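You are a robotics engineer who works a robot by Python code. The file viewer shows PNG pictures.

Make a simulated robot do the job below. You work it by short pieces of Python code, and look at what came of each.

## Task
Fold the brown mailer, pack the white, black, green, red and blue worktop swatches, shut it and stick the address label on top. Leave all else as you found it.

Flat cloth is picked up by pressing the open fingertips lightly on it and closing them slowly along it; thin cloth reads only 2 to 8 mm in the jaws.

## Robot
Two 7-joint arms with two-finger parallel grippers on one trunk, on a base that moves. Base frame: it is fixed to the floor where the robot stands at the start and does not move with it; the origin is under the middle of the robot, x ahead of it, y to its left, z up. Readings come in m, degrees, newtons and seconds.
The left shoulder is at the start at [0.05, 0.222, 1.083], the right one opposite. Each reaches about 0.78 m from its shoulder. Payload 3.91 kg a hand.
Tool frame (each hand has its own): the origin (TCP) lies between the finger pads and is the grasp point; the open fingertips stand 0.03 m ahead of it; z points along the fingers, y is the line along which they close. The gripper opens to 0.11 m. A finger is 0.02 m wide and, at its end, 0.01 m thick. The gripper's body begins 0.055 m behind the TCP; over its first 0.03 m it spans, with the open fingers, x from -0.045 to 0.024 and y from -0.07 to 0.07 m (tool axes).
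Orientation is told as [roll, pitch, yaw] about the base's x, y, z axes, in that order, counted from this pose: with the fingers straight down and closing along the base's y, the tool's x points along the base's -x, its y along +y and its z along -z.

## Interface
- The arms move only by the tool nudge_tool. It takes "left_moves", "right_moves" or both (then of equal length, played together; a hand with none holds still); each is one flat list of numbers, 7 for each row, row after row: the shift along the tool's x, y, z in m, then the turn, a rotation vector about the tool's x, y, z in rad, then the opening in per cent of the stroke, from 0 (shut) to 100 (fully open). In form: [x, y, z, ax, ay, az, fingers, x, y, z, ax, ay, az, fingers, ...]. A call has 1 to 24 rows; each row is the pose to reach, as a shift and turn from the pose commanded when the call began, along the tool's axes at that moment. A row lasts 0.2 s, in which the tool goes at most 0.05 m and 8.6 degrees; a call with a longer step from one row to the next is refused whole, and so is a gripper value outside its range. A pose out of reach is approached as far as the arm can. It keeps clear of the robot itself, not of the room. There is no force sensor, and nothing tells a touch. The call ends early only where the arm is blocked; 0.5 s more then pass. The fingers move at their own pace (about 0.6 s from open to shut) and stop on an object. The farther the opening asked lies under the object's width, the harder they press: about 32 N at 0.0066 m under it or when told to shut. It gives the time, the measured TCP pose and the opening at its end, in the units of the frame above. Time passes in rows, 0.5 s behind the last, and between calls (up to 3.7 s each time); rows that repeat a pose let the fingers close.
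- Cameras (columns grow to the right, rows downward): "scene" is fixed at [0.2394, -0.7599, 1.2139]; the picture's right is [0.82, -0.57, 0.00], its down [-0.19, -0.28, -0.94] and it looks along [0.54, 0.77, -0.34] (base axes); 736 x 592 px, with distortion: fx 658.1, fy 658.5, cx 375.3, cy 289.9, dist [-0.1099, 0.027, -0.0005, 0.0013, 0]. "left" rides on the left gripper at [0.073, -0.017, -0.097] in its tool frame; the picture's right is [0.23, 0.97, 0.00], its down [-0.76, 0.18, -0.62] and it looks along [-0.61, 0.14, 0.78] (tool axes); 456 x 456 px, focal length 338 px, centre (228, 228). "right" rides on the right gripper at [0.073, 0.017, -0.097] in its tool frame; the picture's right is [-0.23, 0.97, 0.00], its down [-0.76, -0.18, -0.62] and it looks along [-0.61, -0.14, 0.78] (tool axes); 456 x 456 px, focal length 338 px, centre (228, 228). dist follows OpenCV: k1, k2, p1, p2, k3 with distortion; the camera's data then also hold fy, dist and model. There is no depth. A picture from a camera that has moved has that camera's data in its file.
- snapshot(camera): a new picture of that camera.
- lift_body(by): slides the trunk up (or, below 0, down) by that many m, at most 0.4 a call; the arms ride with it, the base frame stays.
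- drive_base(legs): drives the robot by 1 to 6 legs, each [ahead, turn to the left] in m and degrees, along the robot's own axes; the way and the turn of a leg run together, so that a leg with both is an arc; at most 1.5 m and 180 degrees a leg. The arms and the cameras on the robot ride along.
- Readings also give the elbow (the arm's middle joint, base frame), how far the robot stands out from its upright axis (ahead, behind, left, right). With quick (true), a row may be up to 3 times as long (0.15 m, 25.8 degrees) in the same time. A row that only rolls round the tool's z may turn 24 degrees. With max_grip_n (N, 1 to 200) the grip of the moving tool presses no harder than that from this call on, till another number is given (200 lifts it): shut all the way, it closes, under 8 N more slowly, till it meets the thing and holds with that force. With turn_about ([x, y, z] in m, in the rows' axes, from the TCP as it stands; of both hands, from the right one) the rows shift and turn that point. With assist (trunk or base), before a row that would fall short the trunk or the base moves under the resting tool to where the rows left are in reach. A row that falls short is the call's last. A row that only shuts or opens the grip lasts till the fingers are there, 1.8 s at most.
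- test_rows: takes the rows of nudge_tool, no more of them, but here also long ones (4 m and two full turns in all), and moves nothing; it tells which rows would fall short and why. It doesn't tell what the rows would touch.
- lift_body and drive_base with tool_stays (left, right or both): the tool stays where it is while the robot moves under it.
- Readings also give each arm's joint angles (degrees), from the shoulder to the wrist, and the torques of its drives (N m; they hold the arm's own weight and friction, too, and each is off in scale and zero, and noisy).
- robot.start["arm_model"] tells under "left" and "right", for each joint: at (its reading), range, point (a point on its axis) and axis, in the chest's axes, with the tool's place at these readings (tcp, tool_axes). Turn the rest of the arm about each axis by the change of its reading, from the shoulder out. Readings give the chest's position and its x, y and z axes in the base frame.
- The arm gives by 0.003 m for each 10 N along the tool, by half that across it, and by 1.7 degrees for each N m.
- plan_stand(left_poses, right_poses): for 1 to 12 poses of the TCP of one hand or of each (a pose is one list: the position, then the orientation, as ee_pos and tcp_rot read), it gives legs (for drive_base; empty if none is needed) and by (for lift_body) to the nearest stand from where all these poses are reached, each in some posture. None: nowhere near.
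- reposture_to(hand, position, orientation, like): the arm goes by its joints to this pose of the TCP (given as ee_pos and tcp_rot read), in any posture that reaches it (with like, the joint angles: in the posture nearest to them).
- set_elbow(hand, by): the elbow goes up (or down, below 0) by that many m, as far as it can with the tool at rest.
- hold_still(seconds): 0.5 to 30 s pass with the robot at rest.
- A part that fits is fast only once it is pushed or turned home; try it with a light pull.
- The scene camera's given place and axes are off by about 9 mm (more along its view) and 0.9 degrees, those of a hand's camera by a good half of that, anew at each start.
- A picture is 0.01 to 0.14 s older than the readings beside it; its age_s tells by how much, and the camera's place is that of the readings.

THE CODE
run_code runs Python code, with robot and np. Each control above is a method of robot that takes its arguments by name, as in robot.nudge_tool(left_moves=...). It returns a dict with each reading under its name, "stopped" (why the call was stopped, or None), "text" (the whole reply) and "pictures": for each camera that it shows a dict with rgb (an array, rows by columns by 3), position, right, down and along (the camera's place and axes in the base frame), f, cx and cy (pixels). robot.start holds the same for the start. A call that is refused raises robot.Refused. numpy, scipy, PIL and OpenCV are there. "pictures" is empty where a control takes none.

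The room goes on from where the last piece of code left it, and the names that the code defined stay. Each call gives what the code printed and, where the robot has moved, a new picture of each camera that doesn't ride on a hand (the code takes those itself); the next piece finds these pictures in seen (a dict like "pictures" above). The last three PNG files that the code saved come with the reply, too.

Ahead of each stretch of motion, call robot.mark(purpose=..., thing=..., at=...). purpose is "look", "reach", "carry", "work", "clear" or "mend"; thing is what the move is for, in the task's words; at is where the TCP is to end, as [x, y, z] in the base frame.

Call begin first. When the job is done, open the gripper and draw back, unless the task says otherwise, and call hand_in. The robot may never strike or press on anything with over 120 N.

Request:
begin()

```text
The code runs in /workdir/runs/start0.
time_s: 0.0
left_ee_pos: [0.3754, 0.4323, 1.0749]
left_tcp_rot: [0.1, 0.0, 0.0]
left_grip_width: 0.1102
left_joint angles: [-10.0, 117.9, 20.8, 94.3, 118.3, -96.4, 13.6]
left_joint torques: [7.92, 8.59, 4.8, -3.13, 0.06, 0.15, 0.18]
left_elbow: [0.0957, 0.4808, 1.224]
right_ee_pos: [0.3407, 0.0229, 1.0957]
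right_tcp_rot: [0.0, 0.1, 0.0]
right_grip_width: 0.1102
right_joint angles: [106.4, 7.5, -68.7, 93.3, -71.1, 111.5, -87.5]
right_joint torques: [10.97, 0.76, 5.14, -1.17, 0.12, 0.17, -0.11]
right_elbow: [0.3321, -0.2417, 1.1759]
trunk travel left (down, up): [-0.325, 0.157]
robot x, y, heading: [-0.0009, -0.0034, -0.0]
stands out: [0.42, 0.293, 0.549, 0.302]
chest position: [-0.001, -0.0007, 1.0831]
chest axes: [[1.0, 0.0, 0.0], [0.0, 1.0, 0.0], [0.0, 0.0, 1.0]]
at 0 s; pictures: scene
```

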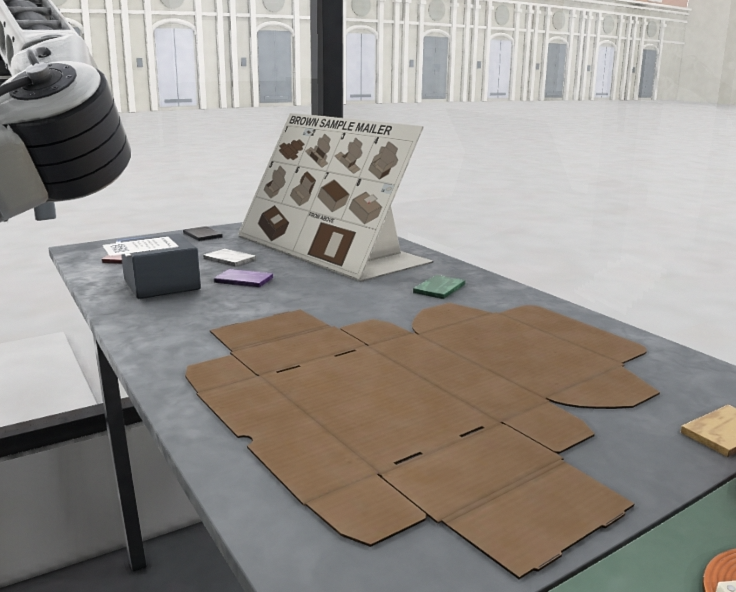

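```python
import json
from PIL import Image
print({k:(v if k not in('pictures',) else list(v)) for k,v in robot.start.items()})
P={}
for c in ['scene','left','right']:
    r=robot.snapshot(camera=c)
    p=r['pictures'][c]; P[c]=p
    print(c,{k:v for k,v in p.items() if k!='rgb'})
    im=Image.fromarray(p['rgb']); im=im.resize((im.width*2,im.height*2),Image.LANCZOS); im.save(c+'.png')
```

```text
{'stopped': None, 'text': 'time_s: 0.0\nleft_ee_pos: [0.3754, 0.4323, 1.0749]\nleft_tcp_rot: [0.1, 0.0, 0.0]\nleft_grip_width: 0.1102\nleft_joint angles: [-10.0, 117.9, 20.8, 94.3, 118.3, -96.4, 13.6]\nleft_joint torques: [7.92, 8.59, 4.8, -3.13, 0.06, 0.15, 0.18]\nleft_elbow: [0.0957, 0.4808, 1.224]\nright_ee_pos: [0.3407, 0.0229, 1.0957]\nright_tcp_rot: [0.0, 0.1, 0.0]\nright_grip_width: 0.1102\nright_joint angles: [106.4, 7.5, -68.7, 93.3, -71.1, 111.5, -87.5]\nright_joint torques: [10.97, 0.76, 5.14, -1.17, 0.12, 0.17, -0.11]\nright_elbow: [0.3321, -0.2417, 1.1759]\ntrunk travel left (down, up): [-0.325, 0.157]\nrobot x, y, heading: [-0.0009, -0.0034, -0.0]\nstands out: [0.42, 0.293, 0.549, 0.302]\nchest position: [-0.001, -0.0007, 1.0831]\nchest axes: [[1.0, 0.0, 0.0], [0.0, 1.0, 0.0], [0.0, 0.0, 1.0]]', 'time_s': 0.0, 'left_ee_pos': [0.3754, 0.4323, 1.0749], 'left_tcp_rot': [0.1, 0.0, 0.0], 'left_grip_width': 0.1102, 'left_joint angles': [-10.0, 117.9, 20.8, 94.3, 118.3, -96.4, 13.6], 'left_joint torques': [7.92, 8.59, 4.8, -3.13, 0.06, 0.15, 0.18], 'left_elbow': [0.0957, 0.4808, 1.224], 'right_ee_pos': [0.3407, 0.0229, 1.0957], 'right_tcp_rot': [0.0, 0.1, 0.0], 'right_grip_width': 0.1102, 'right_joint angles': [106.4, 7.5, -68.7, 93.3, -71.1, 111.5, -87.5], 'right_joint torques': [10.97, 0.76, 5.14, -1.17, 0.12, 0.17, -0.11], 'right_elbow': [0.3321, -0.2417, 1.1759], 'trunk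 travel left (down, up)': [-0.325, 0.157], 'robot x, y, heading': [-0.0009, -0.0034, -0.0], 'stands out': [0.42, 0.293, 0.549, 0.302], 'chest position': [-0.001, -0.0007, 1.0831], 'chest axes': [[1.0, 0.0, 0.0], [0.0, 1.0, 0.0], [0.0, 0.0, 1.0]], 'pictures': ['scene', 'right', 'left'], 'arm_model': {'left': {'at': [-9.97, 117.91, 20.82, 94.34, 118.28, -96.43, 13.57], 'range': [[-66.0, 170.0], [-23.0, 147.0], [-147.0, 147.0], [2.0, 144.0], [-164.0, 164.0], [-115.0, 115.0], [-172.0, 172.0]], 'point': [[0.05, 0.1578, 0.0], [0.05, 0.2222, 0.0], [0.0572, 0.3011, 0.0412], [0.0936, 0.4819, 0.1401], [0.1857, 0.4778, 0.1599], [0.3749, 0.4322, 0.1819], [0.3749, 0.4322, 0.1269]], 'axis': [[0.0, -1.0, 0.0], [0.9849, 0.0, -0.1731], [-0.081, -0.8837, -0.461], [0.2071, 0.4375, -0.875], [-0.966, 0.2328, -0.1122], [-0.2343, -0.9722, -0.0002], [-0.0003, -0.0001, 1.0]], 'slides': [False, False, False, False, False, False, False], 'tcp': [0.375, 0.4322, -0.0081], 'tool_axes': [[-1.0, -0.0003, -0.0003], [-0.0003, 1.0, 0.0001], [0.0003, 0.0001, -1.0]]}, 'right': {'at': [106.42, 7.47, -68.65, 93.25, -71.09, 111.52, -87.49], 'range': [[-66.0, 170.0], [-23.0, 147.0], [-147.0, 147.0], [2.0, 144.0], [-164.0, 164.0], [-115.0, 115.0], [-172.0, 172.0]], 'point': [[0.05, -0.1578, 0.0], [0.05, -0.2222, 0.0], [0.1349, -0.2338, 0.025], [0.3333, -0.2425, 0.0911], [0.3486, -0.1584, 0.1309], [0.3406, 0.0236, 0.2028], [0.3406, 0.0236, 0.1478]], 'axis': [[0.0, -1.0, 0.0], [0.2826, 0.0, -0.9592], [0.9511, -0.13, 0.2802], [-0.3086, -0.361, 0.88], [-0.0407, 0.9294, 0.3669], [-0.999, -0.0437, 0.0], [0.0, 0.0001, -1.0]], 'slides': [False, False, False, False, False, False, False], 'tcp': [0.3406, 0.0237, 0.0128], 'tool_axes': [[-1.0, 0.0, 0.0], [0.0, 1.0, 0.0001], [0.0, 0.0001, -1.0]]}}}
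scene {'position': array([ 0.2394, -0.7599,  1.2139]), 'right': array([ 0.822 , -0.5695,  0.    ]), 'down': array([-0.1944, -0.2806, -0.9399]), 'along': array([ 0.5353,  0.7726, -0.3414]), 'f': 658.1, 'cx': 375.3, 'cy': 289.9, 'fy': 658.5, 'dist': array([-0.1099,  0.027 , -0.0005,  0.0013,  0.    ]), 'model': 'radial', 'age_s': 0.061}
left {'position': array([0.3018, 0.414 , 1.1729]), 'right': array([-2.268e-01,  9.740e-01, -7.000e-04]), 'down': array([0.7617, 0.1779, 0.623 ]), 'along': array([ 0.6069,  0.1408, -0.7822]), 'f': 338.2, 'cx': 228.0, 'cy': 228.0, 'age_s': 0.042}
right {'position': array([0.2671, 0.0409, 1.1936]), 'right': array([ 2.267e-01,  9.739e-01, -1.000e-04]), 'down': array([ 0.761 , -0.1771,  0.6241]), 'along': array([ 0.6078, -0.1416, -0.7814]), 'f': 338.2, 'cx': 228.0, 'cy': 228.0, 'age_s': 0.026}
at 0 s; pictures: scene.png, left.png, right.png
```

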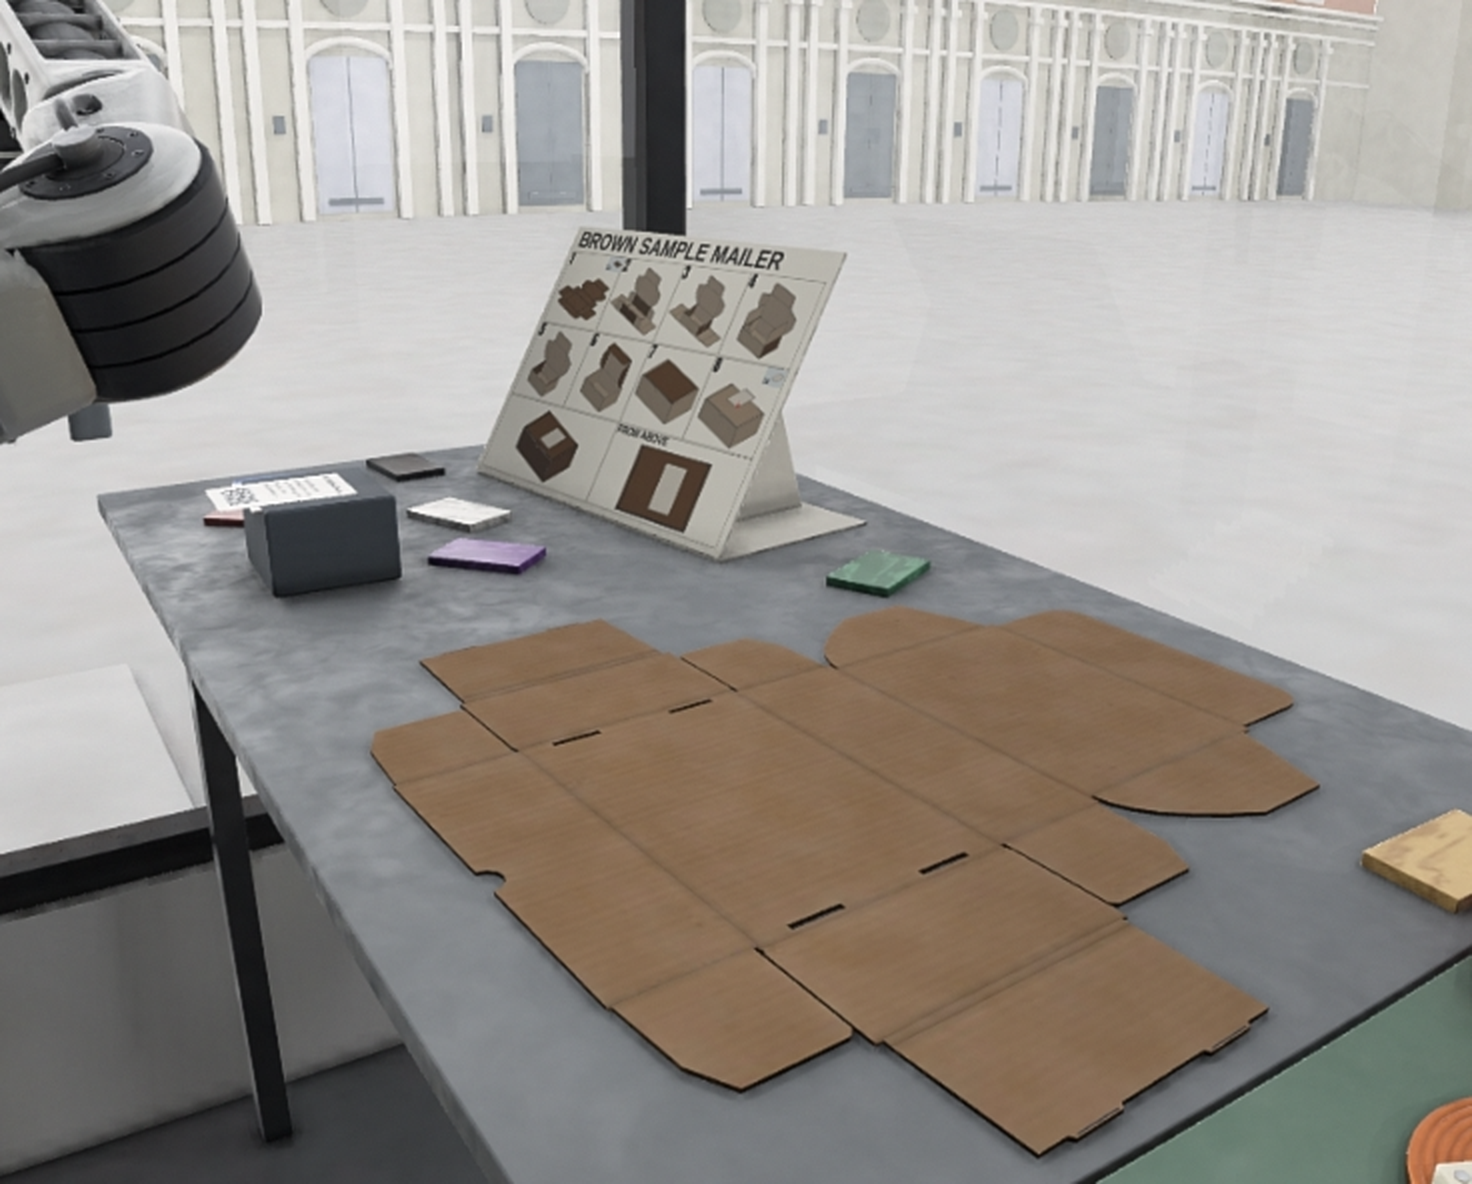

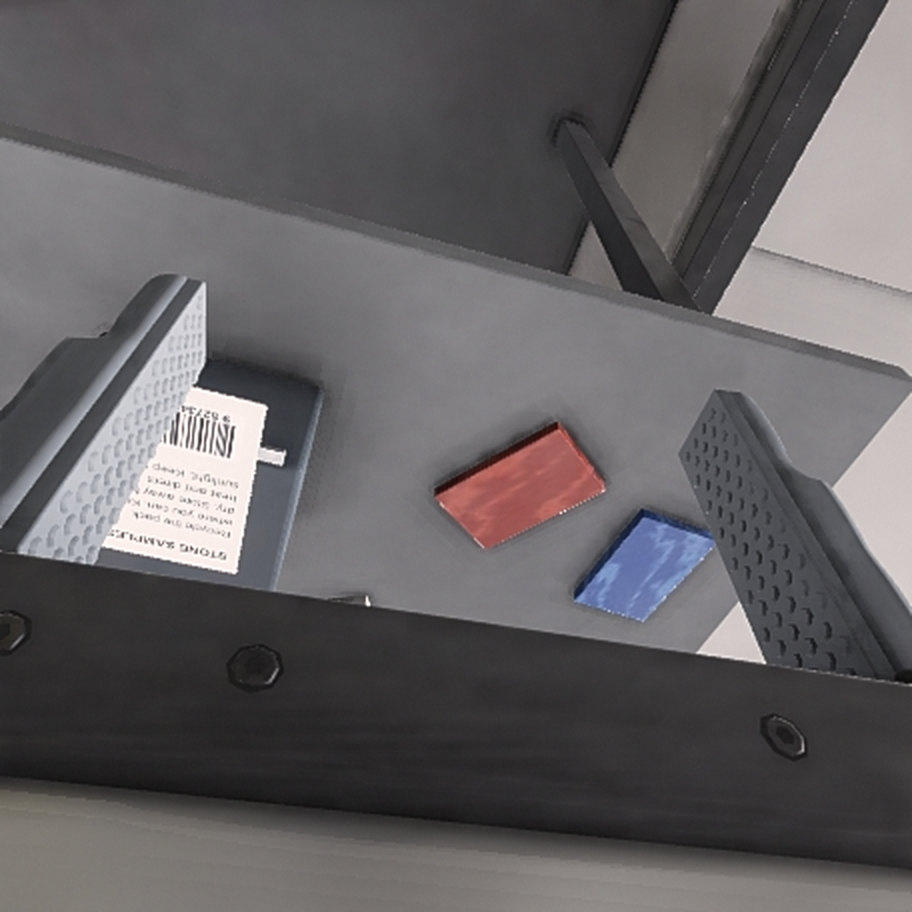

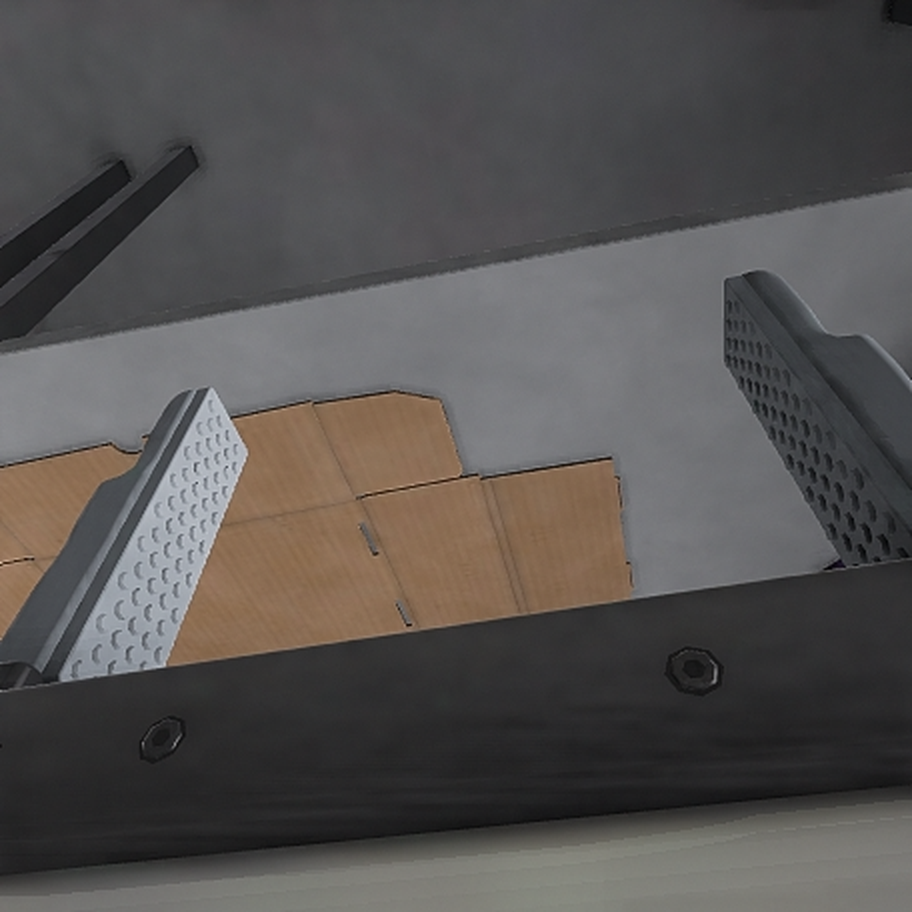

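```python
import cv2
def avg(cam,n=6):
    L=[robot.snapshot(camera=cam)['pictures'][cam] for i in range(n)]
    p=dict(L[-1]); p['rgb']=np.mean([l['rgb'].astype(np.float32) for l in L],0).clip(0,255).astype(np.uint8)
    return p
def crop(p,x0,y0,x1,y1,s,name):
    a=p['rgb'] if isinstance(p,dict) else p
    im=Image.fromarray(a[y0:y1,x0:x1]); im=im.resize((int(im.width*s),int(im.height*s)),Image.BICUBIC); im.save(name)
S0=avg('scene',10)
crop(S0,230,105,440,290,6,'a.png')
src=np.float32([[290,114],[423,126],[360,279],[239,236]])
dst=np.float32([[0,0],[1400,0],[1400,1100],[0,1100]])
Hh=cv2.getPerspectiveTransform(src,dst)
Image.fromarray(cv2.warpPerspective(S0['rgb'],Hh,(1400,1100),flags=cv2.INTER_CUBIC)).save('b.png')
crop(S0,80,215,290,310,6,'c.png')
```

```text
at 0 s; pictures: a.png, b.png, c.png
```

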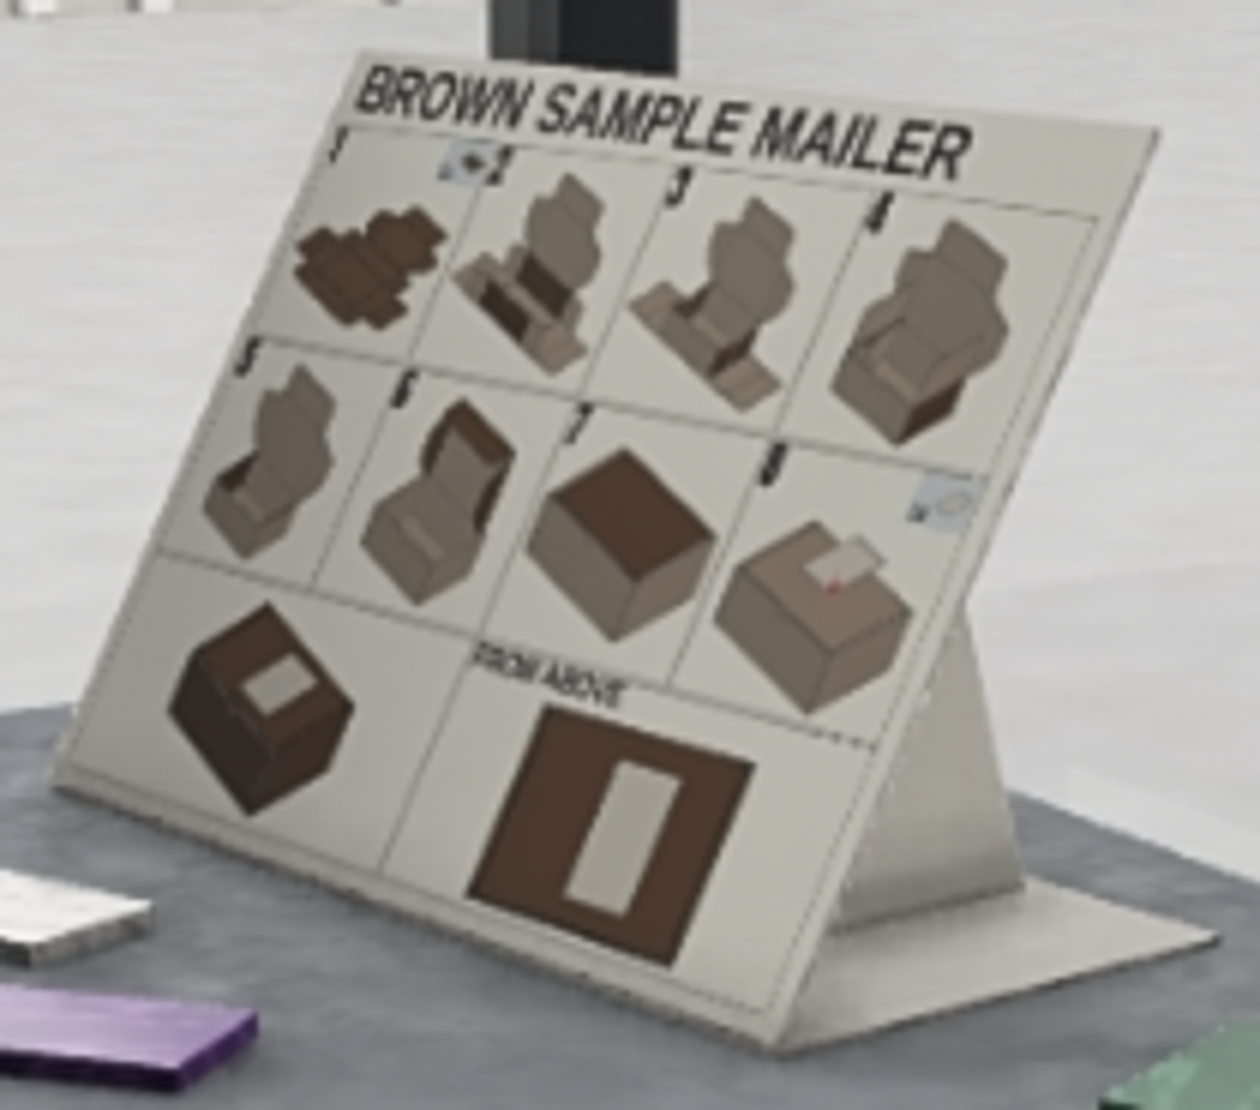

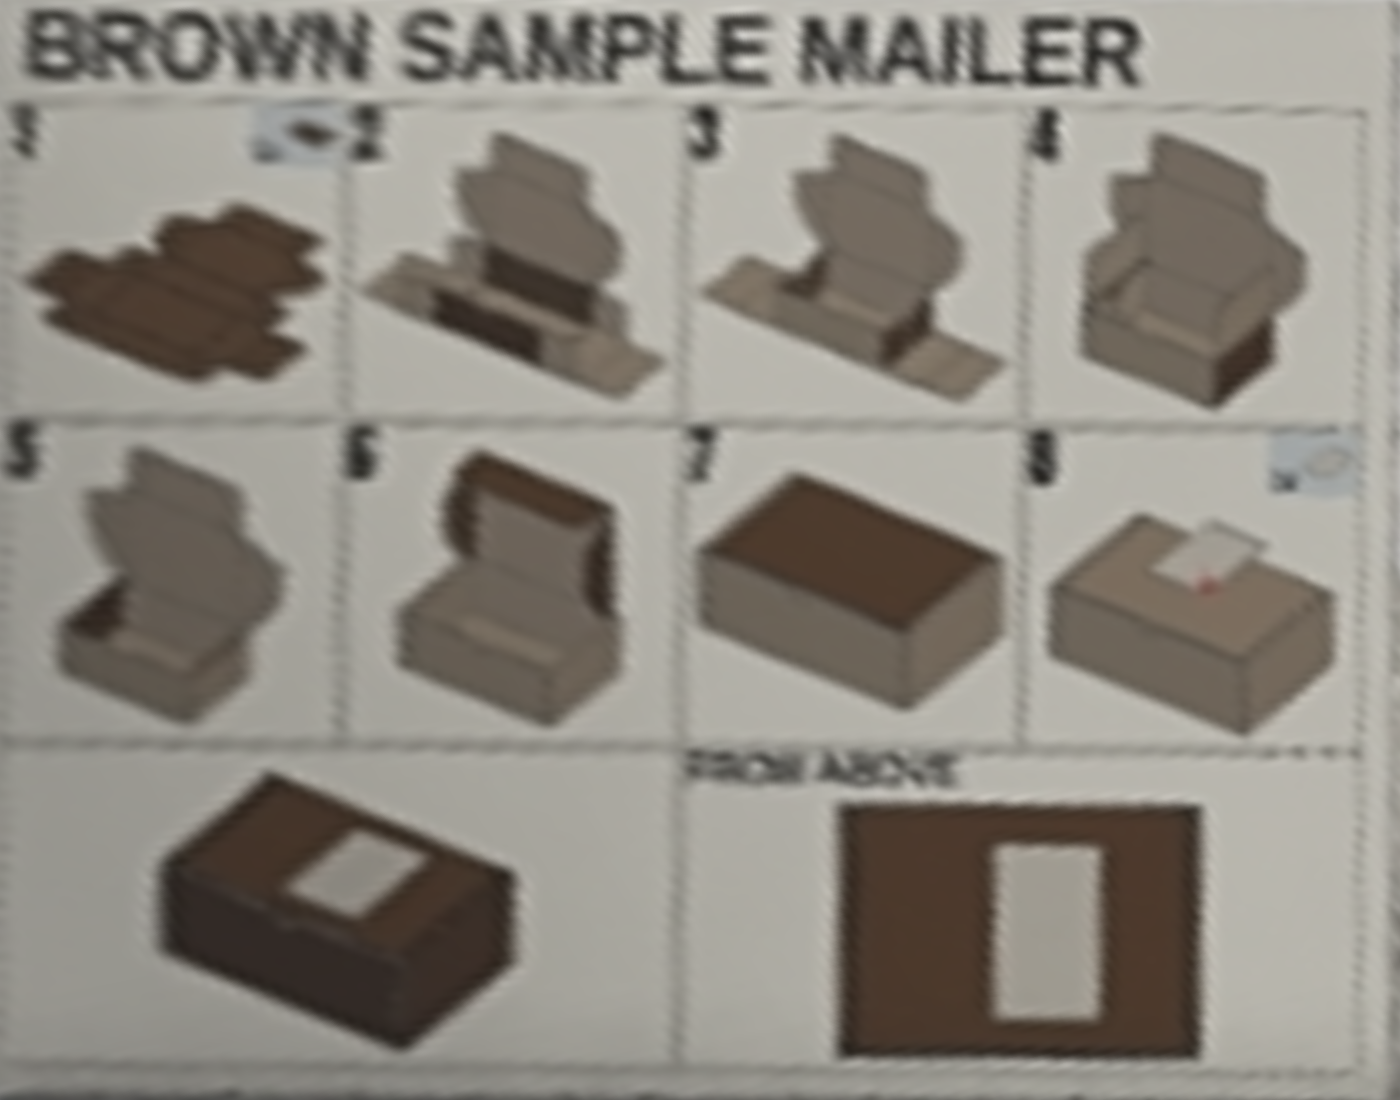

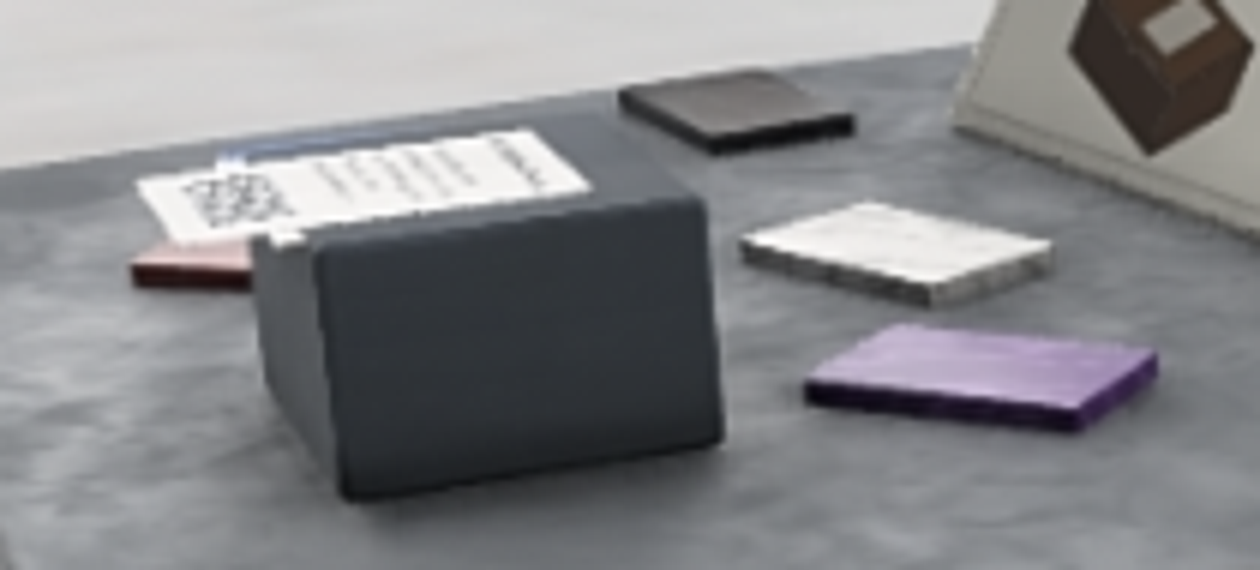

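```python
R0=avg('right',8); L0=avg('left',8)
from PIL import ImageDraw
def gridcrop(p,x0,y0,x1,y1,s,name,step=20,pts=None,lines=None):
    a=p['rgb'] if isinstance(p,dict) else p
    im=Image.fromarray(a[y0:y1,x0:x1]); im=im.resize((int(im.width*s),int(im.height*s)),Image.BICUBIC)
    d=ImageDraw.Draw(im)
    T=lambda u,v:((u-x0+0.5)*s,(v-y0+0.5)*s)
    if step:
        for x in range((x0//step+1)*step,x1,step):
            X=T(x,0)[0]; d.line([X,0,X,8],fill=(255,255,0)); d.text((X+2,8),str(x),fill=(255,255,0))
        for y in range((y0//step+1)*step,y1,step):
            Y=T(0,y)[1]; d.line([0,Y,8,Y],fill=(255,255,0)); d.text((10,Y-5),str(y),fill=(255,255,0))
    if pts is not None:
        for u,v in pts:
            X,Y=T(u,v); d.ellipse([X-2,Y-2,X+2,Y+2],outline=(0,255,255))
    if lines is not None:
        for l in lines:
            d.line([T(*q) for q in l],fill=(0,255,255))
    im.save(name)
gridcrop(S0,170,290,430,480,6,'a.png')
gridcrop(S0,280,400,670,592,4,'b.png')
gridcrop(R0,0,170,340,350,4.5,'c.png')
```

```text
at 0 s; pictures: a.png, b.png, c.png
```

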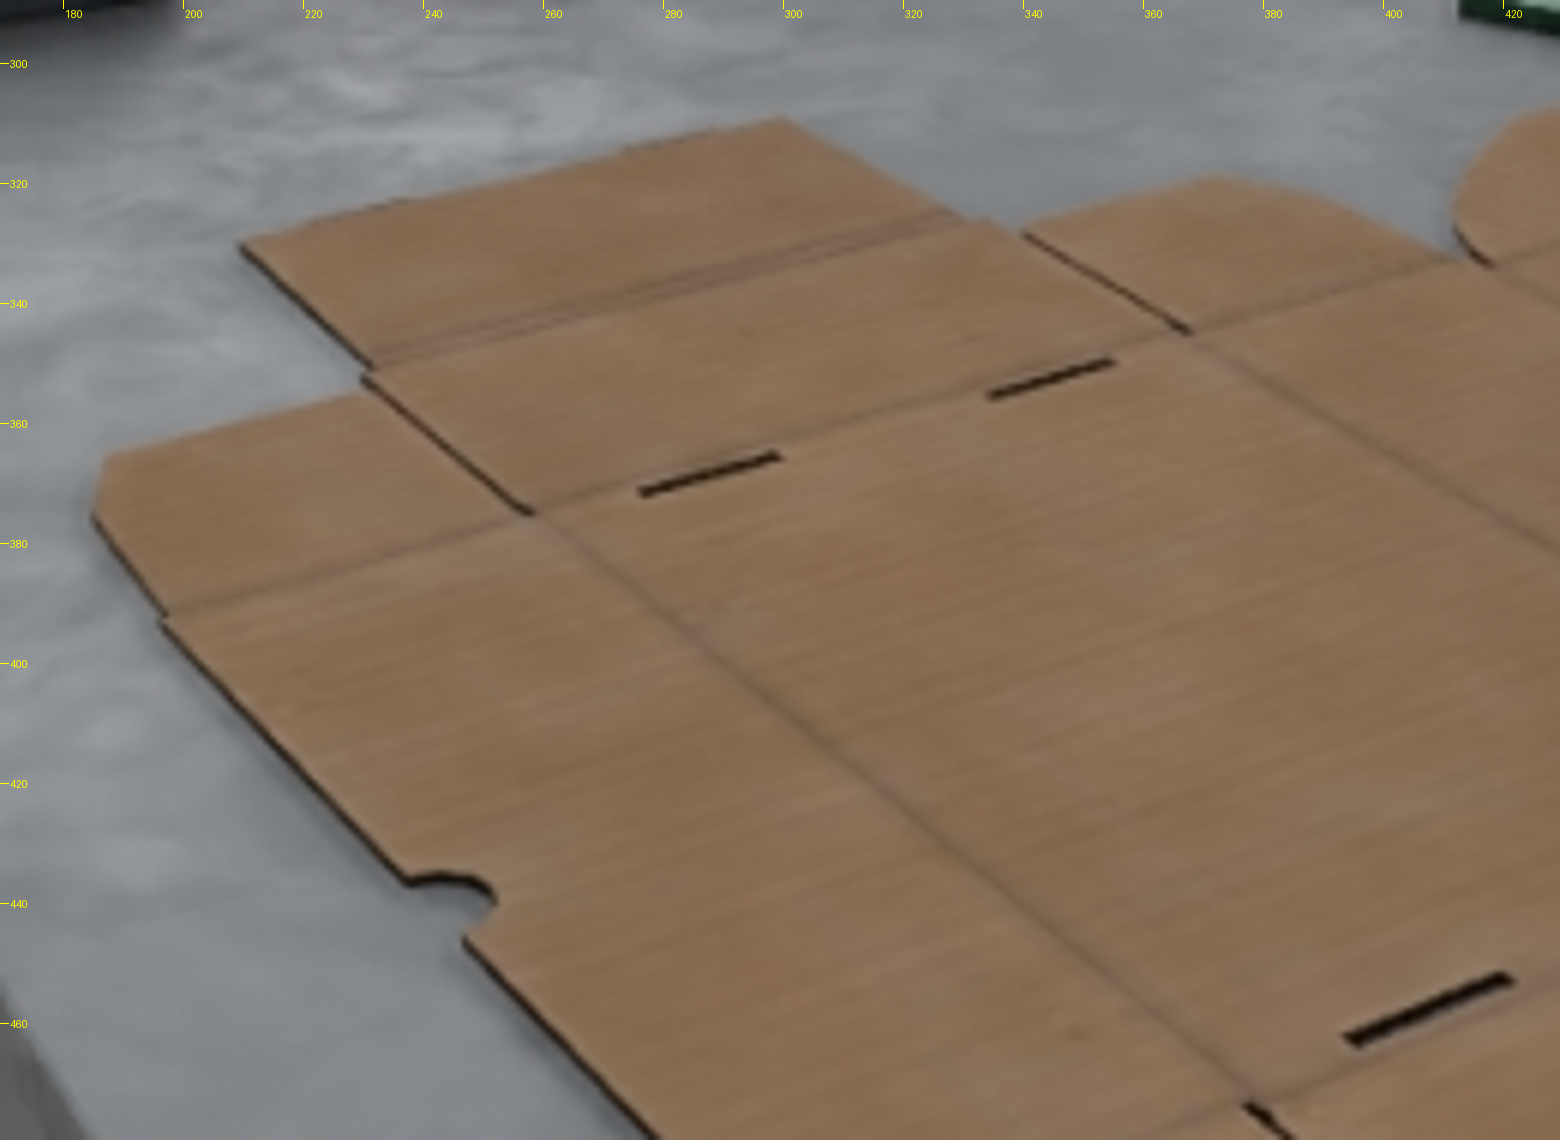

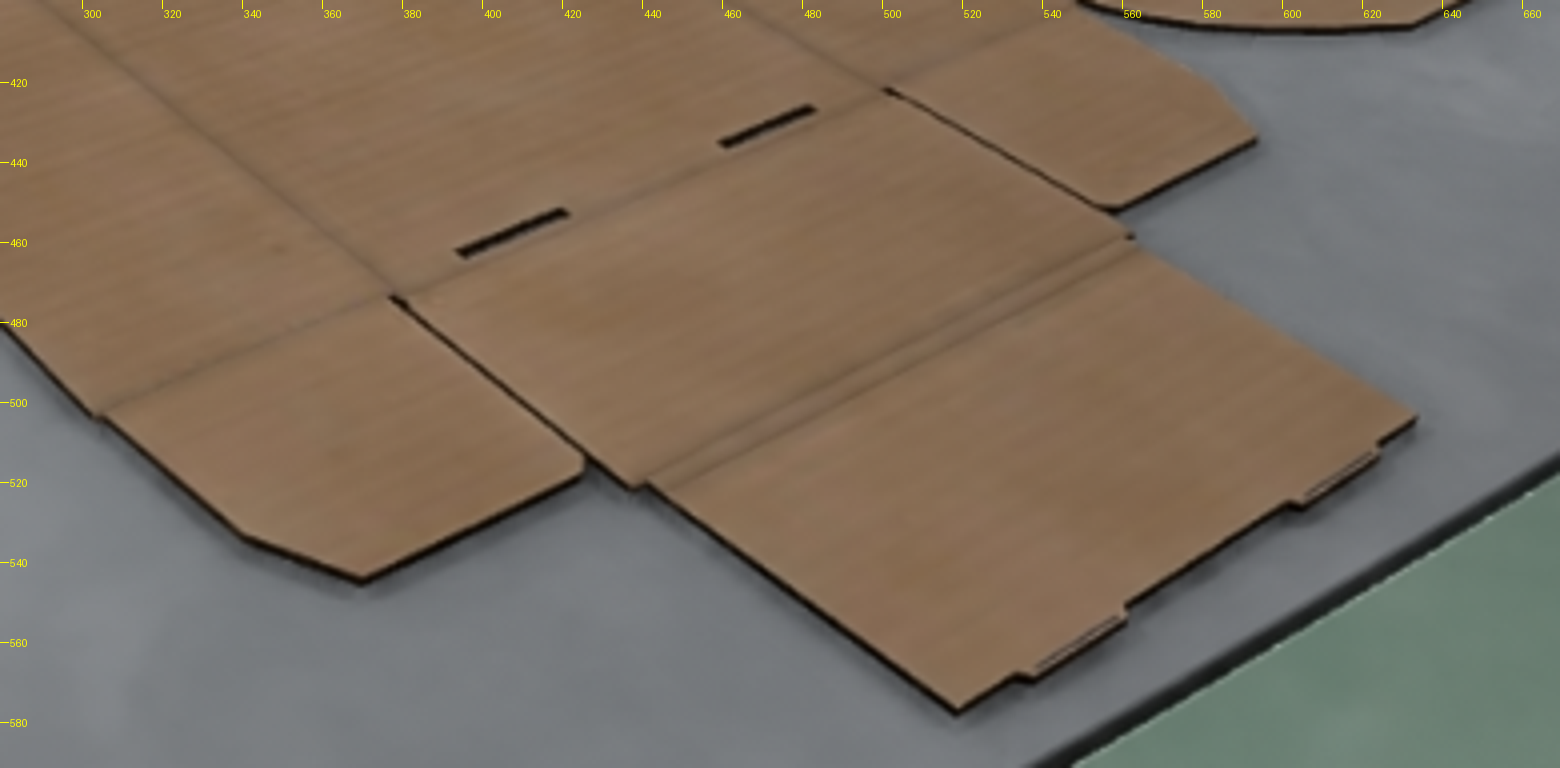

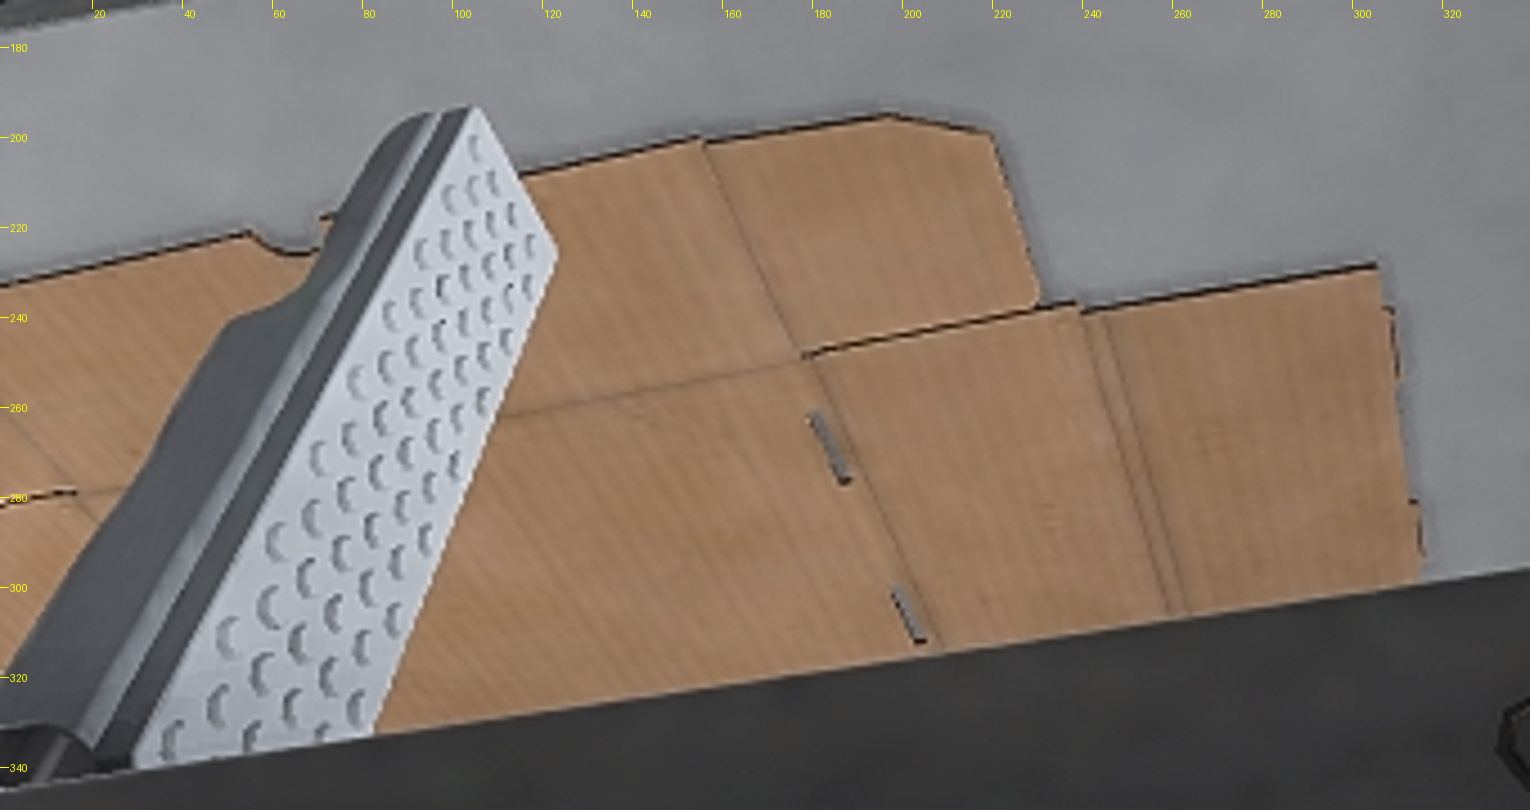

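```python
def ray(p,u,v):
    fx=p['f']; fy=p.get('fy',fx)
    if 'dist' in p:
        K=np.array([[fx,0,p['cx']],[0,fy,p['cy']],[0,0,1]])
        x,y=cv2.undistortPointsIter(np.array([[[u,v]]],float),K,np.array(p['dist'],float),None,None,(3,50,1e-9))[0,0] if hasattr(cv2,'undistortPointsIter') else cv2.undistortPoints(np.array([[[u,v]]],float),K,np.array(p['dist'],float))[0,0]
    else: x,y=(u-p['cx'])/fx,(v-p['cy'])/fy
    d=x*np.array(p['right'])+y*np.array(p['down'])+np.array(p['along'])
    return np.array(p['position'],float),d/np.linalg.norm(d)
def onz(p,u,v,z):
    o,d=ray(p,u,v); return o+d*(z-o[2])/d[2]
def proj(p,X):
    X=np.atleast_2d(np.array(X,float))-p['position']
    z=X@p['along']; x=X@p['right']/z; y=X@p['down']/z
    if 'dist' in p:
        k1,k2,p1,p2,k3=p['dist']; r2=x*x+y*y; f=1+k1*r2+k2*r2**2+k3*r2**3
        x,y=x*f+2*p1*x*y+p2*(r2+2*x*x), y*f+p1*(r2+2*y*y)+2*p2*x*y
    return np.stack([p['f']*x+p['cx'],p.get('fy',p['f'])*y+p['cy']],1)
def tri(*obs):
    A=np.zeros((3,3));b=np.zeros(3);rs=[]
    for p,u,v in obs:
        o,d=ray(p,u,v);M=np.eye(3)-np.outer(d,d);A+=M;b+=M@o;rs.append((o,M))
    X=np.linalg.solve(A,b); return X,[round(float(np.linalg.norm(M@(X-o))),4) for o,M in rs]
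np.set_printoptions(precision=4,suppress=True,linewidth=160)
def ca(x,y): return (170+x/6-.5,290+y/6-.5)
def cb(x,y): return (280+x/4-.5,400+y/4-.5)
def cc(x,y): return (x/4.5-.5,170+y/4.5-.5)
pairs=[(ca(238,243),cc(1378,268)),(ca(361,376),cc(1077,304)),(ca(535,513),cc(802,357)),(ca(92,513),cc(888,118)),(ca(105,458),cc(992,134)),(ca(159,621),cc(701,139)),(ca(463,937),cc(250,235)),(cb(392,294),cc(76,493)),(ca(709,474),cc(830,447)),(ca(1050,379),cc(908,615))]
for s,r in pairs: print(tri((S0,*s),(R0,*r)))
```

```text
(array([0.5405, 0.0755, 0.852 ]), [0.0128, 0.0128])
(array([ 0.5354, -0.0097,  0.8515]), [0.0123, 0.0123])
(array([ 0.5375, -0.093 ,  0.8522]), [0.0115, 0.0115])
(array([ 0.4623, -0.0448,  0.8521]), [0.0116, 0.0116])
(array([ 0.4739, -0.0196,  0.8512]), [0.0117, 0.0117])
(array([ 0.4579, -0.0952,  0.8516]), [0.0115, 0.0115])
(array([ 0.4603, -0.229 ,  0.852 ]), [0.0108, 0.0108])
(array([ 0.542 , -0.3382,  0.8521]), [0.0105, 0.0105])
(array([ 0.5751, -0.0962,  0.8523]), [0.0116, 0.0116])
(array([ 0.6587, -0.0948,  0.8521]), [0.0121, 0.0121])
at 0 s; pictures: none, as the robot has not moved
```

```python
def ortho(p,x0,x1,y0,y1,z,res=0.001,name=None,grid=0.05):
    xs=np.arange(x1,x0,-res); ys=np.arange(y1,y0,-res)
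    X,Y=np.meshgrid(xs,ys,indexing='ij')
    W=np.stack([X.ravel(),Y.ravel(),np.full(X.size,z)],1)
    uv=proj(p,W).astype(np.float32)
    bad=((W-p['position'])@p['along'])<0.02; uv[bad]=-10
    im=cv2.remap(p['rgb'],uv[:,0].reshape(X.shape),uv[:,1].reshape(X.shape),cv2.INTER_CUBIC)
    if name:
        I=Image.fromarray(im); d=ImageDraw.Draw(I)
        for x in np.arange(np.ceil(x0/grid)*grid,x1,grid):
            r=(x1-x)/res; d.text((2,r),'%.2f'%x,fill=(255,255,0))
            for y in np.arange(np.ceil(y0/grid)*grid,y1,grid):
                c=(y1-y)/res; d.line([c-3,r,c+3,r],fill=(255,255,0)); d.line([c,r-3,c,r+3],fill=(255,255,0))
        for y in np.arange(np.ceil(y0/grid)*grid,y1,grid):
            d.text(((y1-y)/res,2),'%.2f'%y,fill=(255,255,0))
        I.save(name)
    return im
ortho(S0,0.3,1.15,-0.7,0.9,0.852,0.001,'a.png')
ortho(S0,0.4,1.05,-0.6,0.15,0.852,0.0005,'b.png')
ortho(L0,0.3,0.8,0.1,0.9,0.852,0.0007,'c.png');
```

```text
at 0 s; pictures: a.png, b.png, c.png
```

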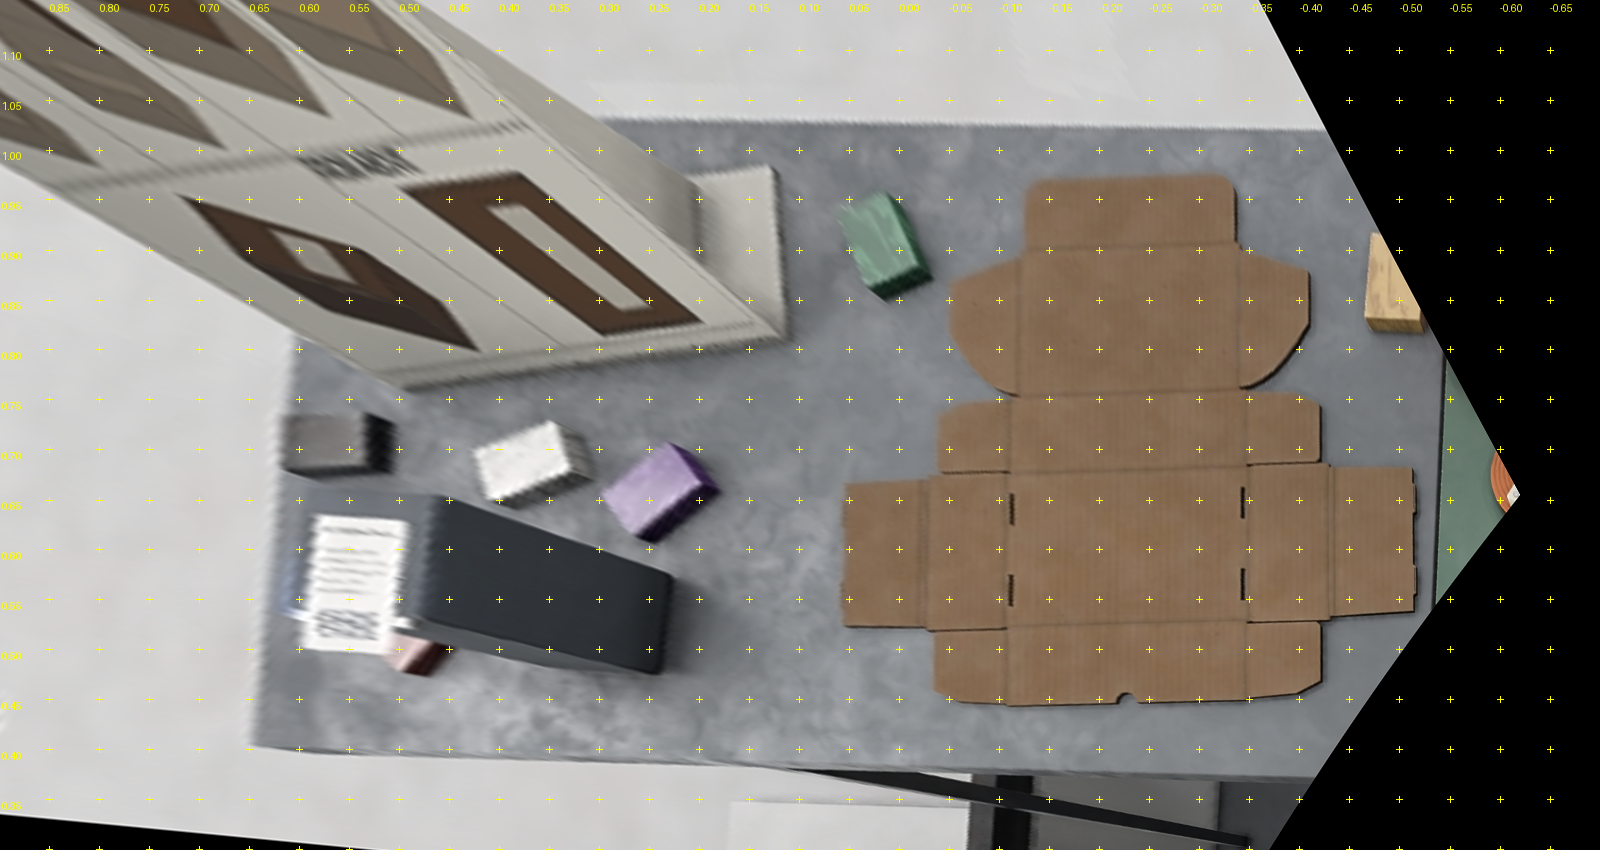

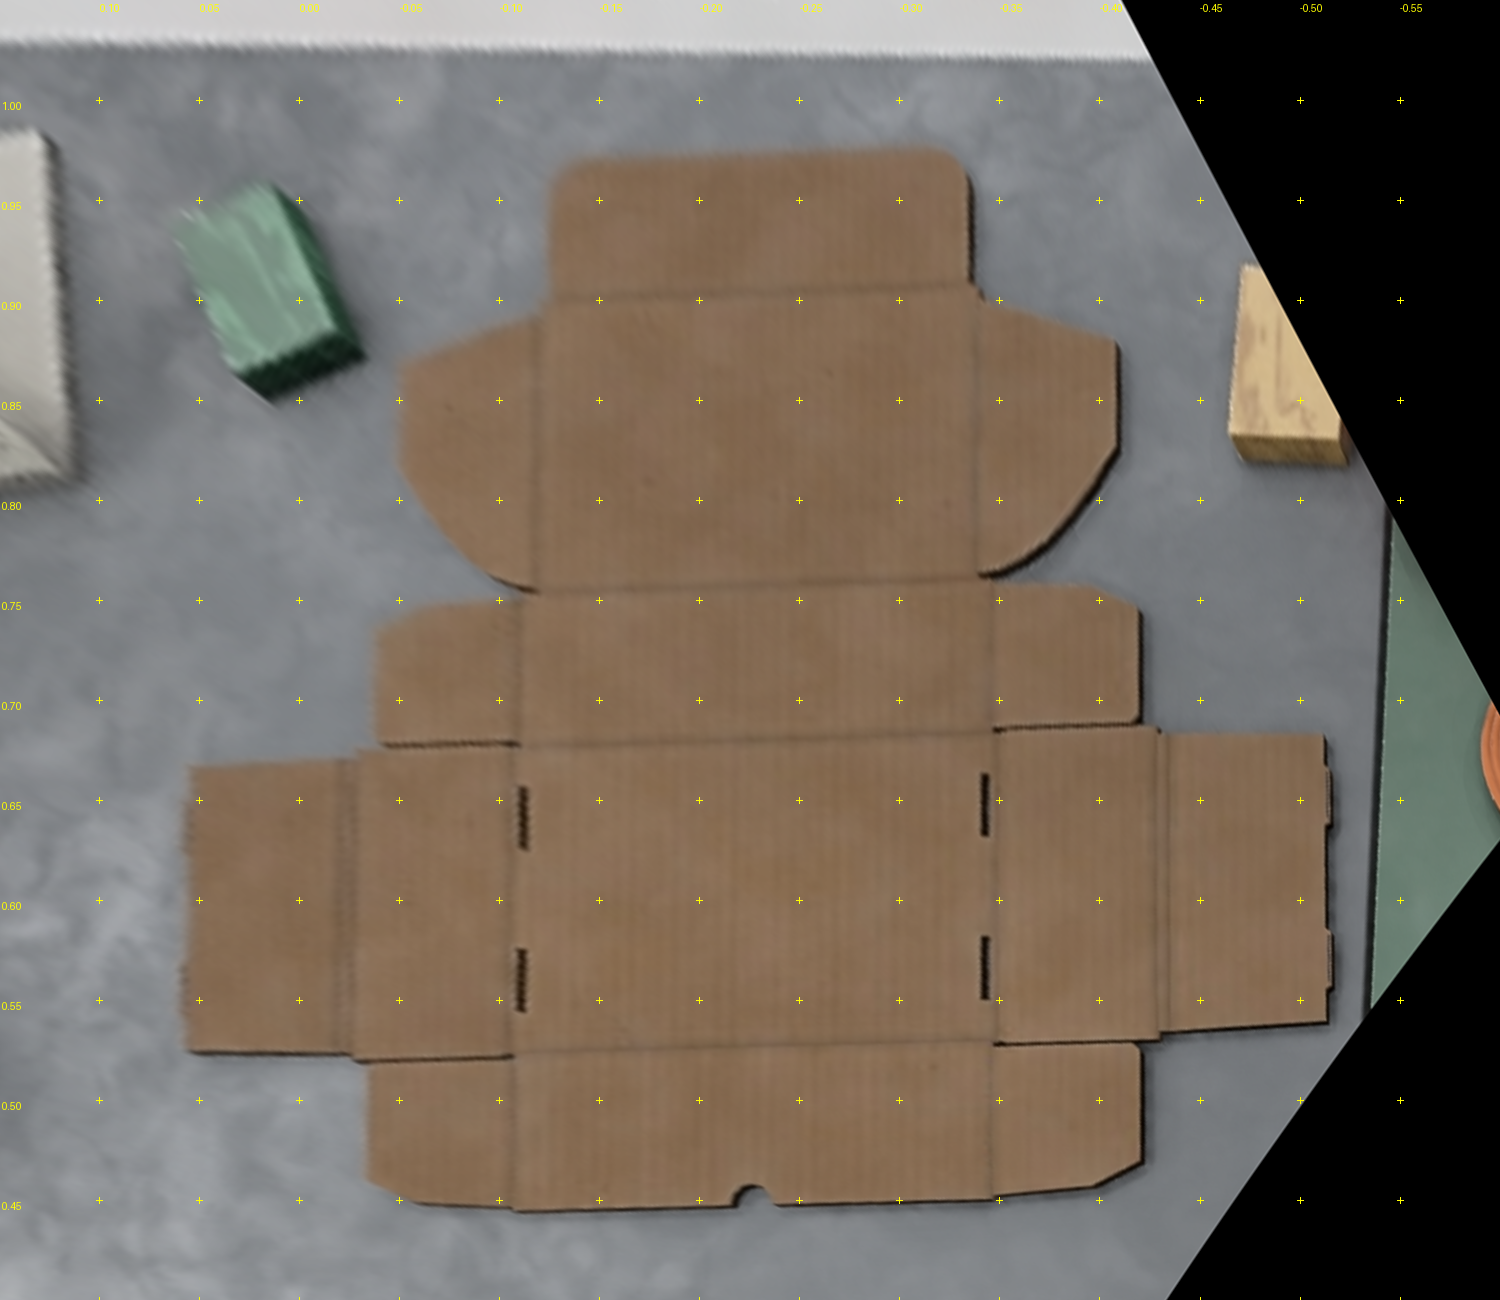

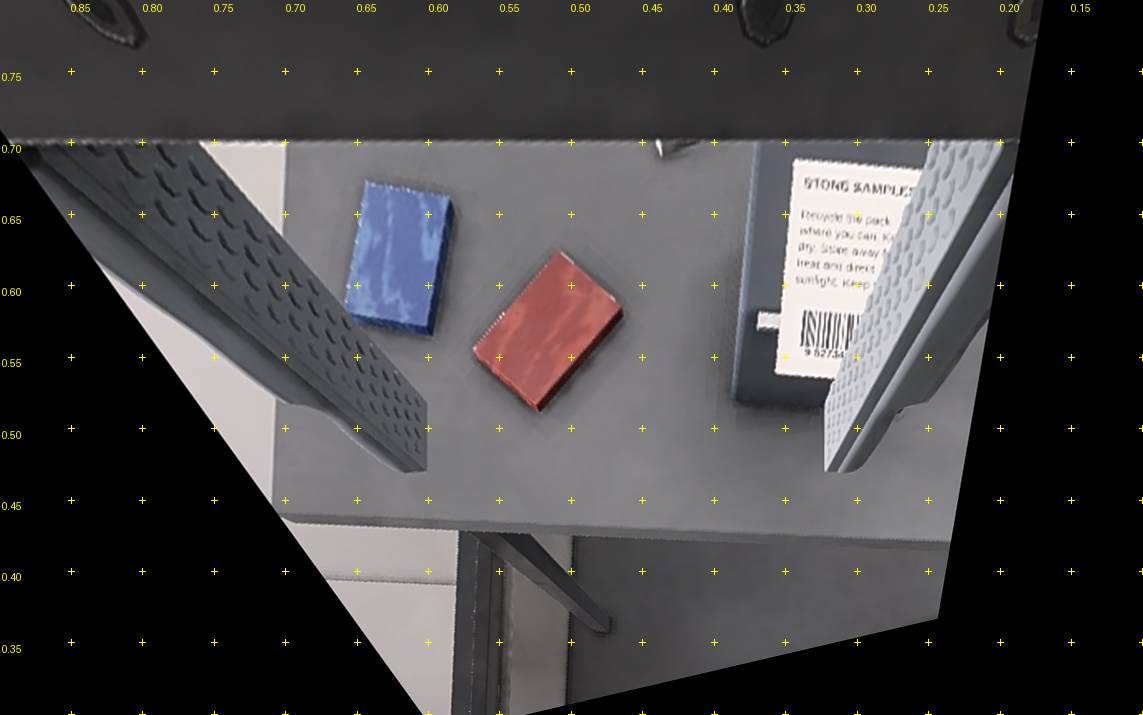

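```python
from scipy.spatial.transform import Rotation as Rot, Slerp
from scipy.optimize import least_squares
RD=np.diag([-1.,1,-1])
def rpy2R(r): return Rot.from_euler('xyz',r,degrees=True).as_matrix()@RD
def R2rpy(R): return Rot.from_matrix(R@RD).as_euler('xyz',degrees=True)
def rv(v): return Rot.from_rotvec(v).as_matrix()
AM=robot.start['arm_model']
def fk(h,q):
    m=AM[h]; R=np.eye(3); t=np.zeros(3); pts=[]
    for i in range(7):
        a=np.array(m['axis'][i]);a=a/np.linalg.norm(a);p=np.array(m['point'][i])
        pts.append(R@p+t)
        Ri=rv(a*np.radians(q[i]-m['at'][i])); ti=p-Ri@p
        t=R@ti+t; R=R@Ri
    return R@np.array(m['tcp'])+t, R@np.array(m['tool_axes']).T, np.array(pts)
for h in ['left','right']:
    p,R,pts=fk(h,[0]*7); print(h,p,'\n',R,'\n',pts)
gridcrop(R0,70,180,150,260,10,'a.png',step=10); gridcrop(R0,345,120,425,200,10,'b.png',step=10)
a=Image.open('a.png');b=Image.open('b.png')
gridcrop(L0,50,120,130,200,10,'c.png',step=10); gridcrop(L0,325,180,405,260,10,'d.png',step=10)
W=Image.new('RGB',(1600,1600))
for i,n in enumerate('abcd'): W.paste(Image.open(n+'.png'),((i%2)*800,(i//2)*800))
import os
for n in 'abcd': os.remove(n+'.png')
W.save('w.png')
for h,p in (('left',L0),('right',R0)):
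    t=np.array(robot.start[h+'_ee_pos']);R=rpy2R(robot.start[h+'_tcp_rot'])
    print(h,R.T@(p['position']-t),R.T@p['right'],R.T@p['down'],R.T@p['along'])
    print(proj(p,[t+R@np.array([sx*.01,sy*.0551,.03]) for sy in(-1,1) for sx in (1,-1)]))
```

```text
left [ 0.0501  0.2221 -0.7756] 
 [[-1.      0.0001  0.0001]
 [ 0.0001  1.     -0.0001]
 [-0.0001 -0.0001 -1.    ]] 
 [[ 0.05    0.1578  0.    ]
 [ 0.05    0.2222  0.    ]
 [ 0.05    0.2222 -0.0893]
 [ 0.07    0.2221 -0.2976]
 [ 0.05    0.2222 -0.3898]
 [ 0.05    0.2222 -0.5856]
 [ 0.05    0.2221 -0.6406]]
right [ 0.0498 -0.2221 -0.7756] 
 [[-1.     -0.0001 -0.0001]
 [-0.0001  1.      0.0001]
 [ 0.0001  0.0001 -1.    ]] 
 [[ 0.05   -0.1578  0.    ]
 [ 0.05   -0.2222  0.    ]
 [ 0.05   -0.2222 -0.0893]
 [ 0.0699 -0.2223 -0.2976]
 [ 0.0499 -0.2222 -0.3898]
 [ 0.0498 -0.2222 -0.5856]
 [ 0.0498 -0.2222 -0.6406]]
left [ 0.0736 -0.0181 -0.098 ] [0.2268 0.974  0.0024] [-0.7617  0.179  -0.6227] [-0.6069  0.1394  0.7824]
[[101.1273 132.0812]
 [101.1678 175.4156]
 [357.8608 186.7479]
 [338.557  221.8315]]
right [ 0.0738  0.018  -0.0978] [-0.2267  0.9739 -0.0003] [-0.7599 -0.1771 -0.6254] [-0.6092 -0.1416  0.7803]
[[ 99.0523 185.9683]
 [118.324  221.0559]
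 [356.2556 131.5316]
 [356.0551 174.9414]]
at 0 s; pictures: w.png
```

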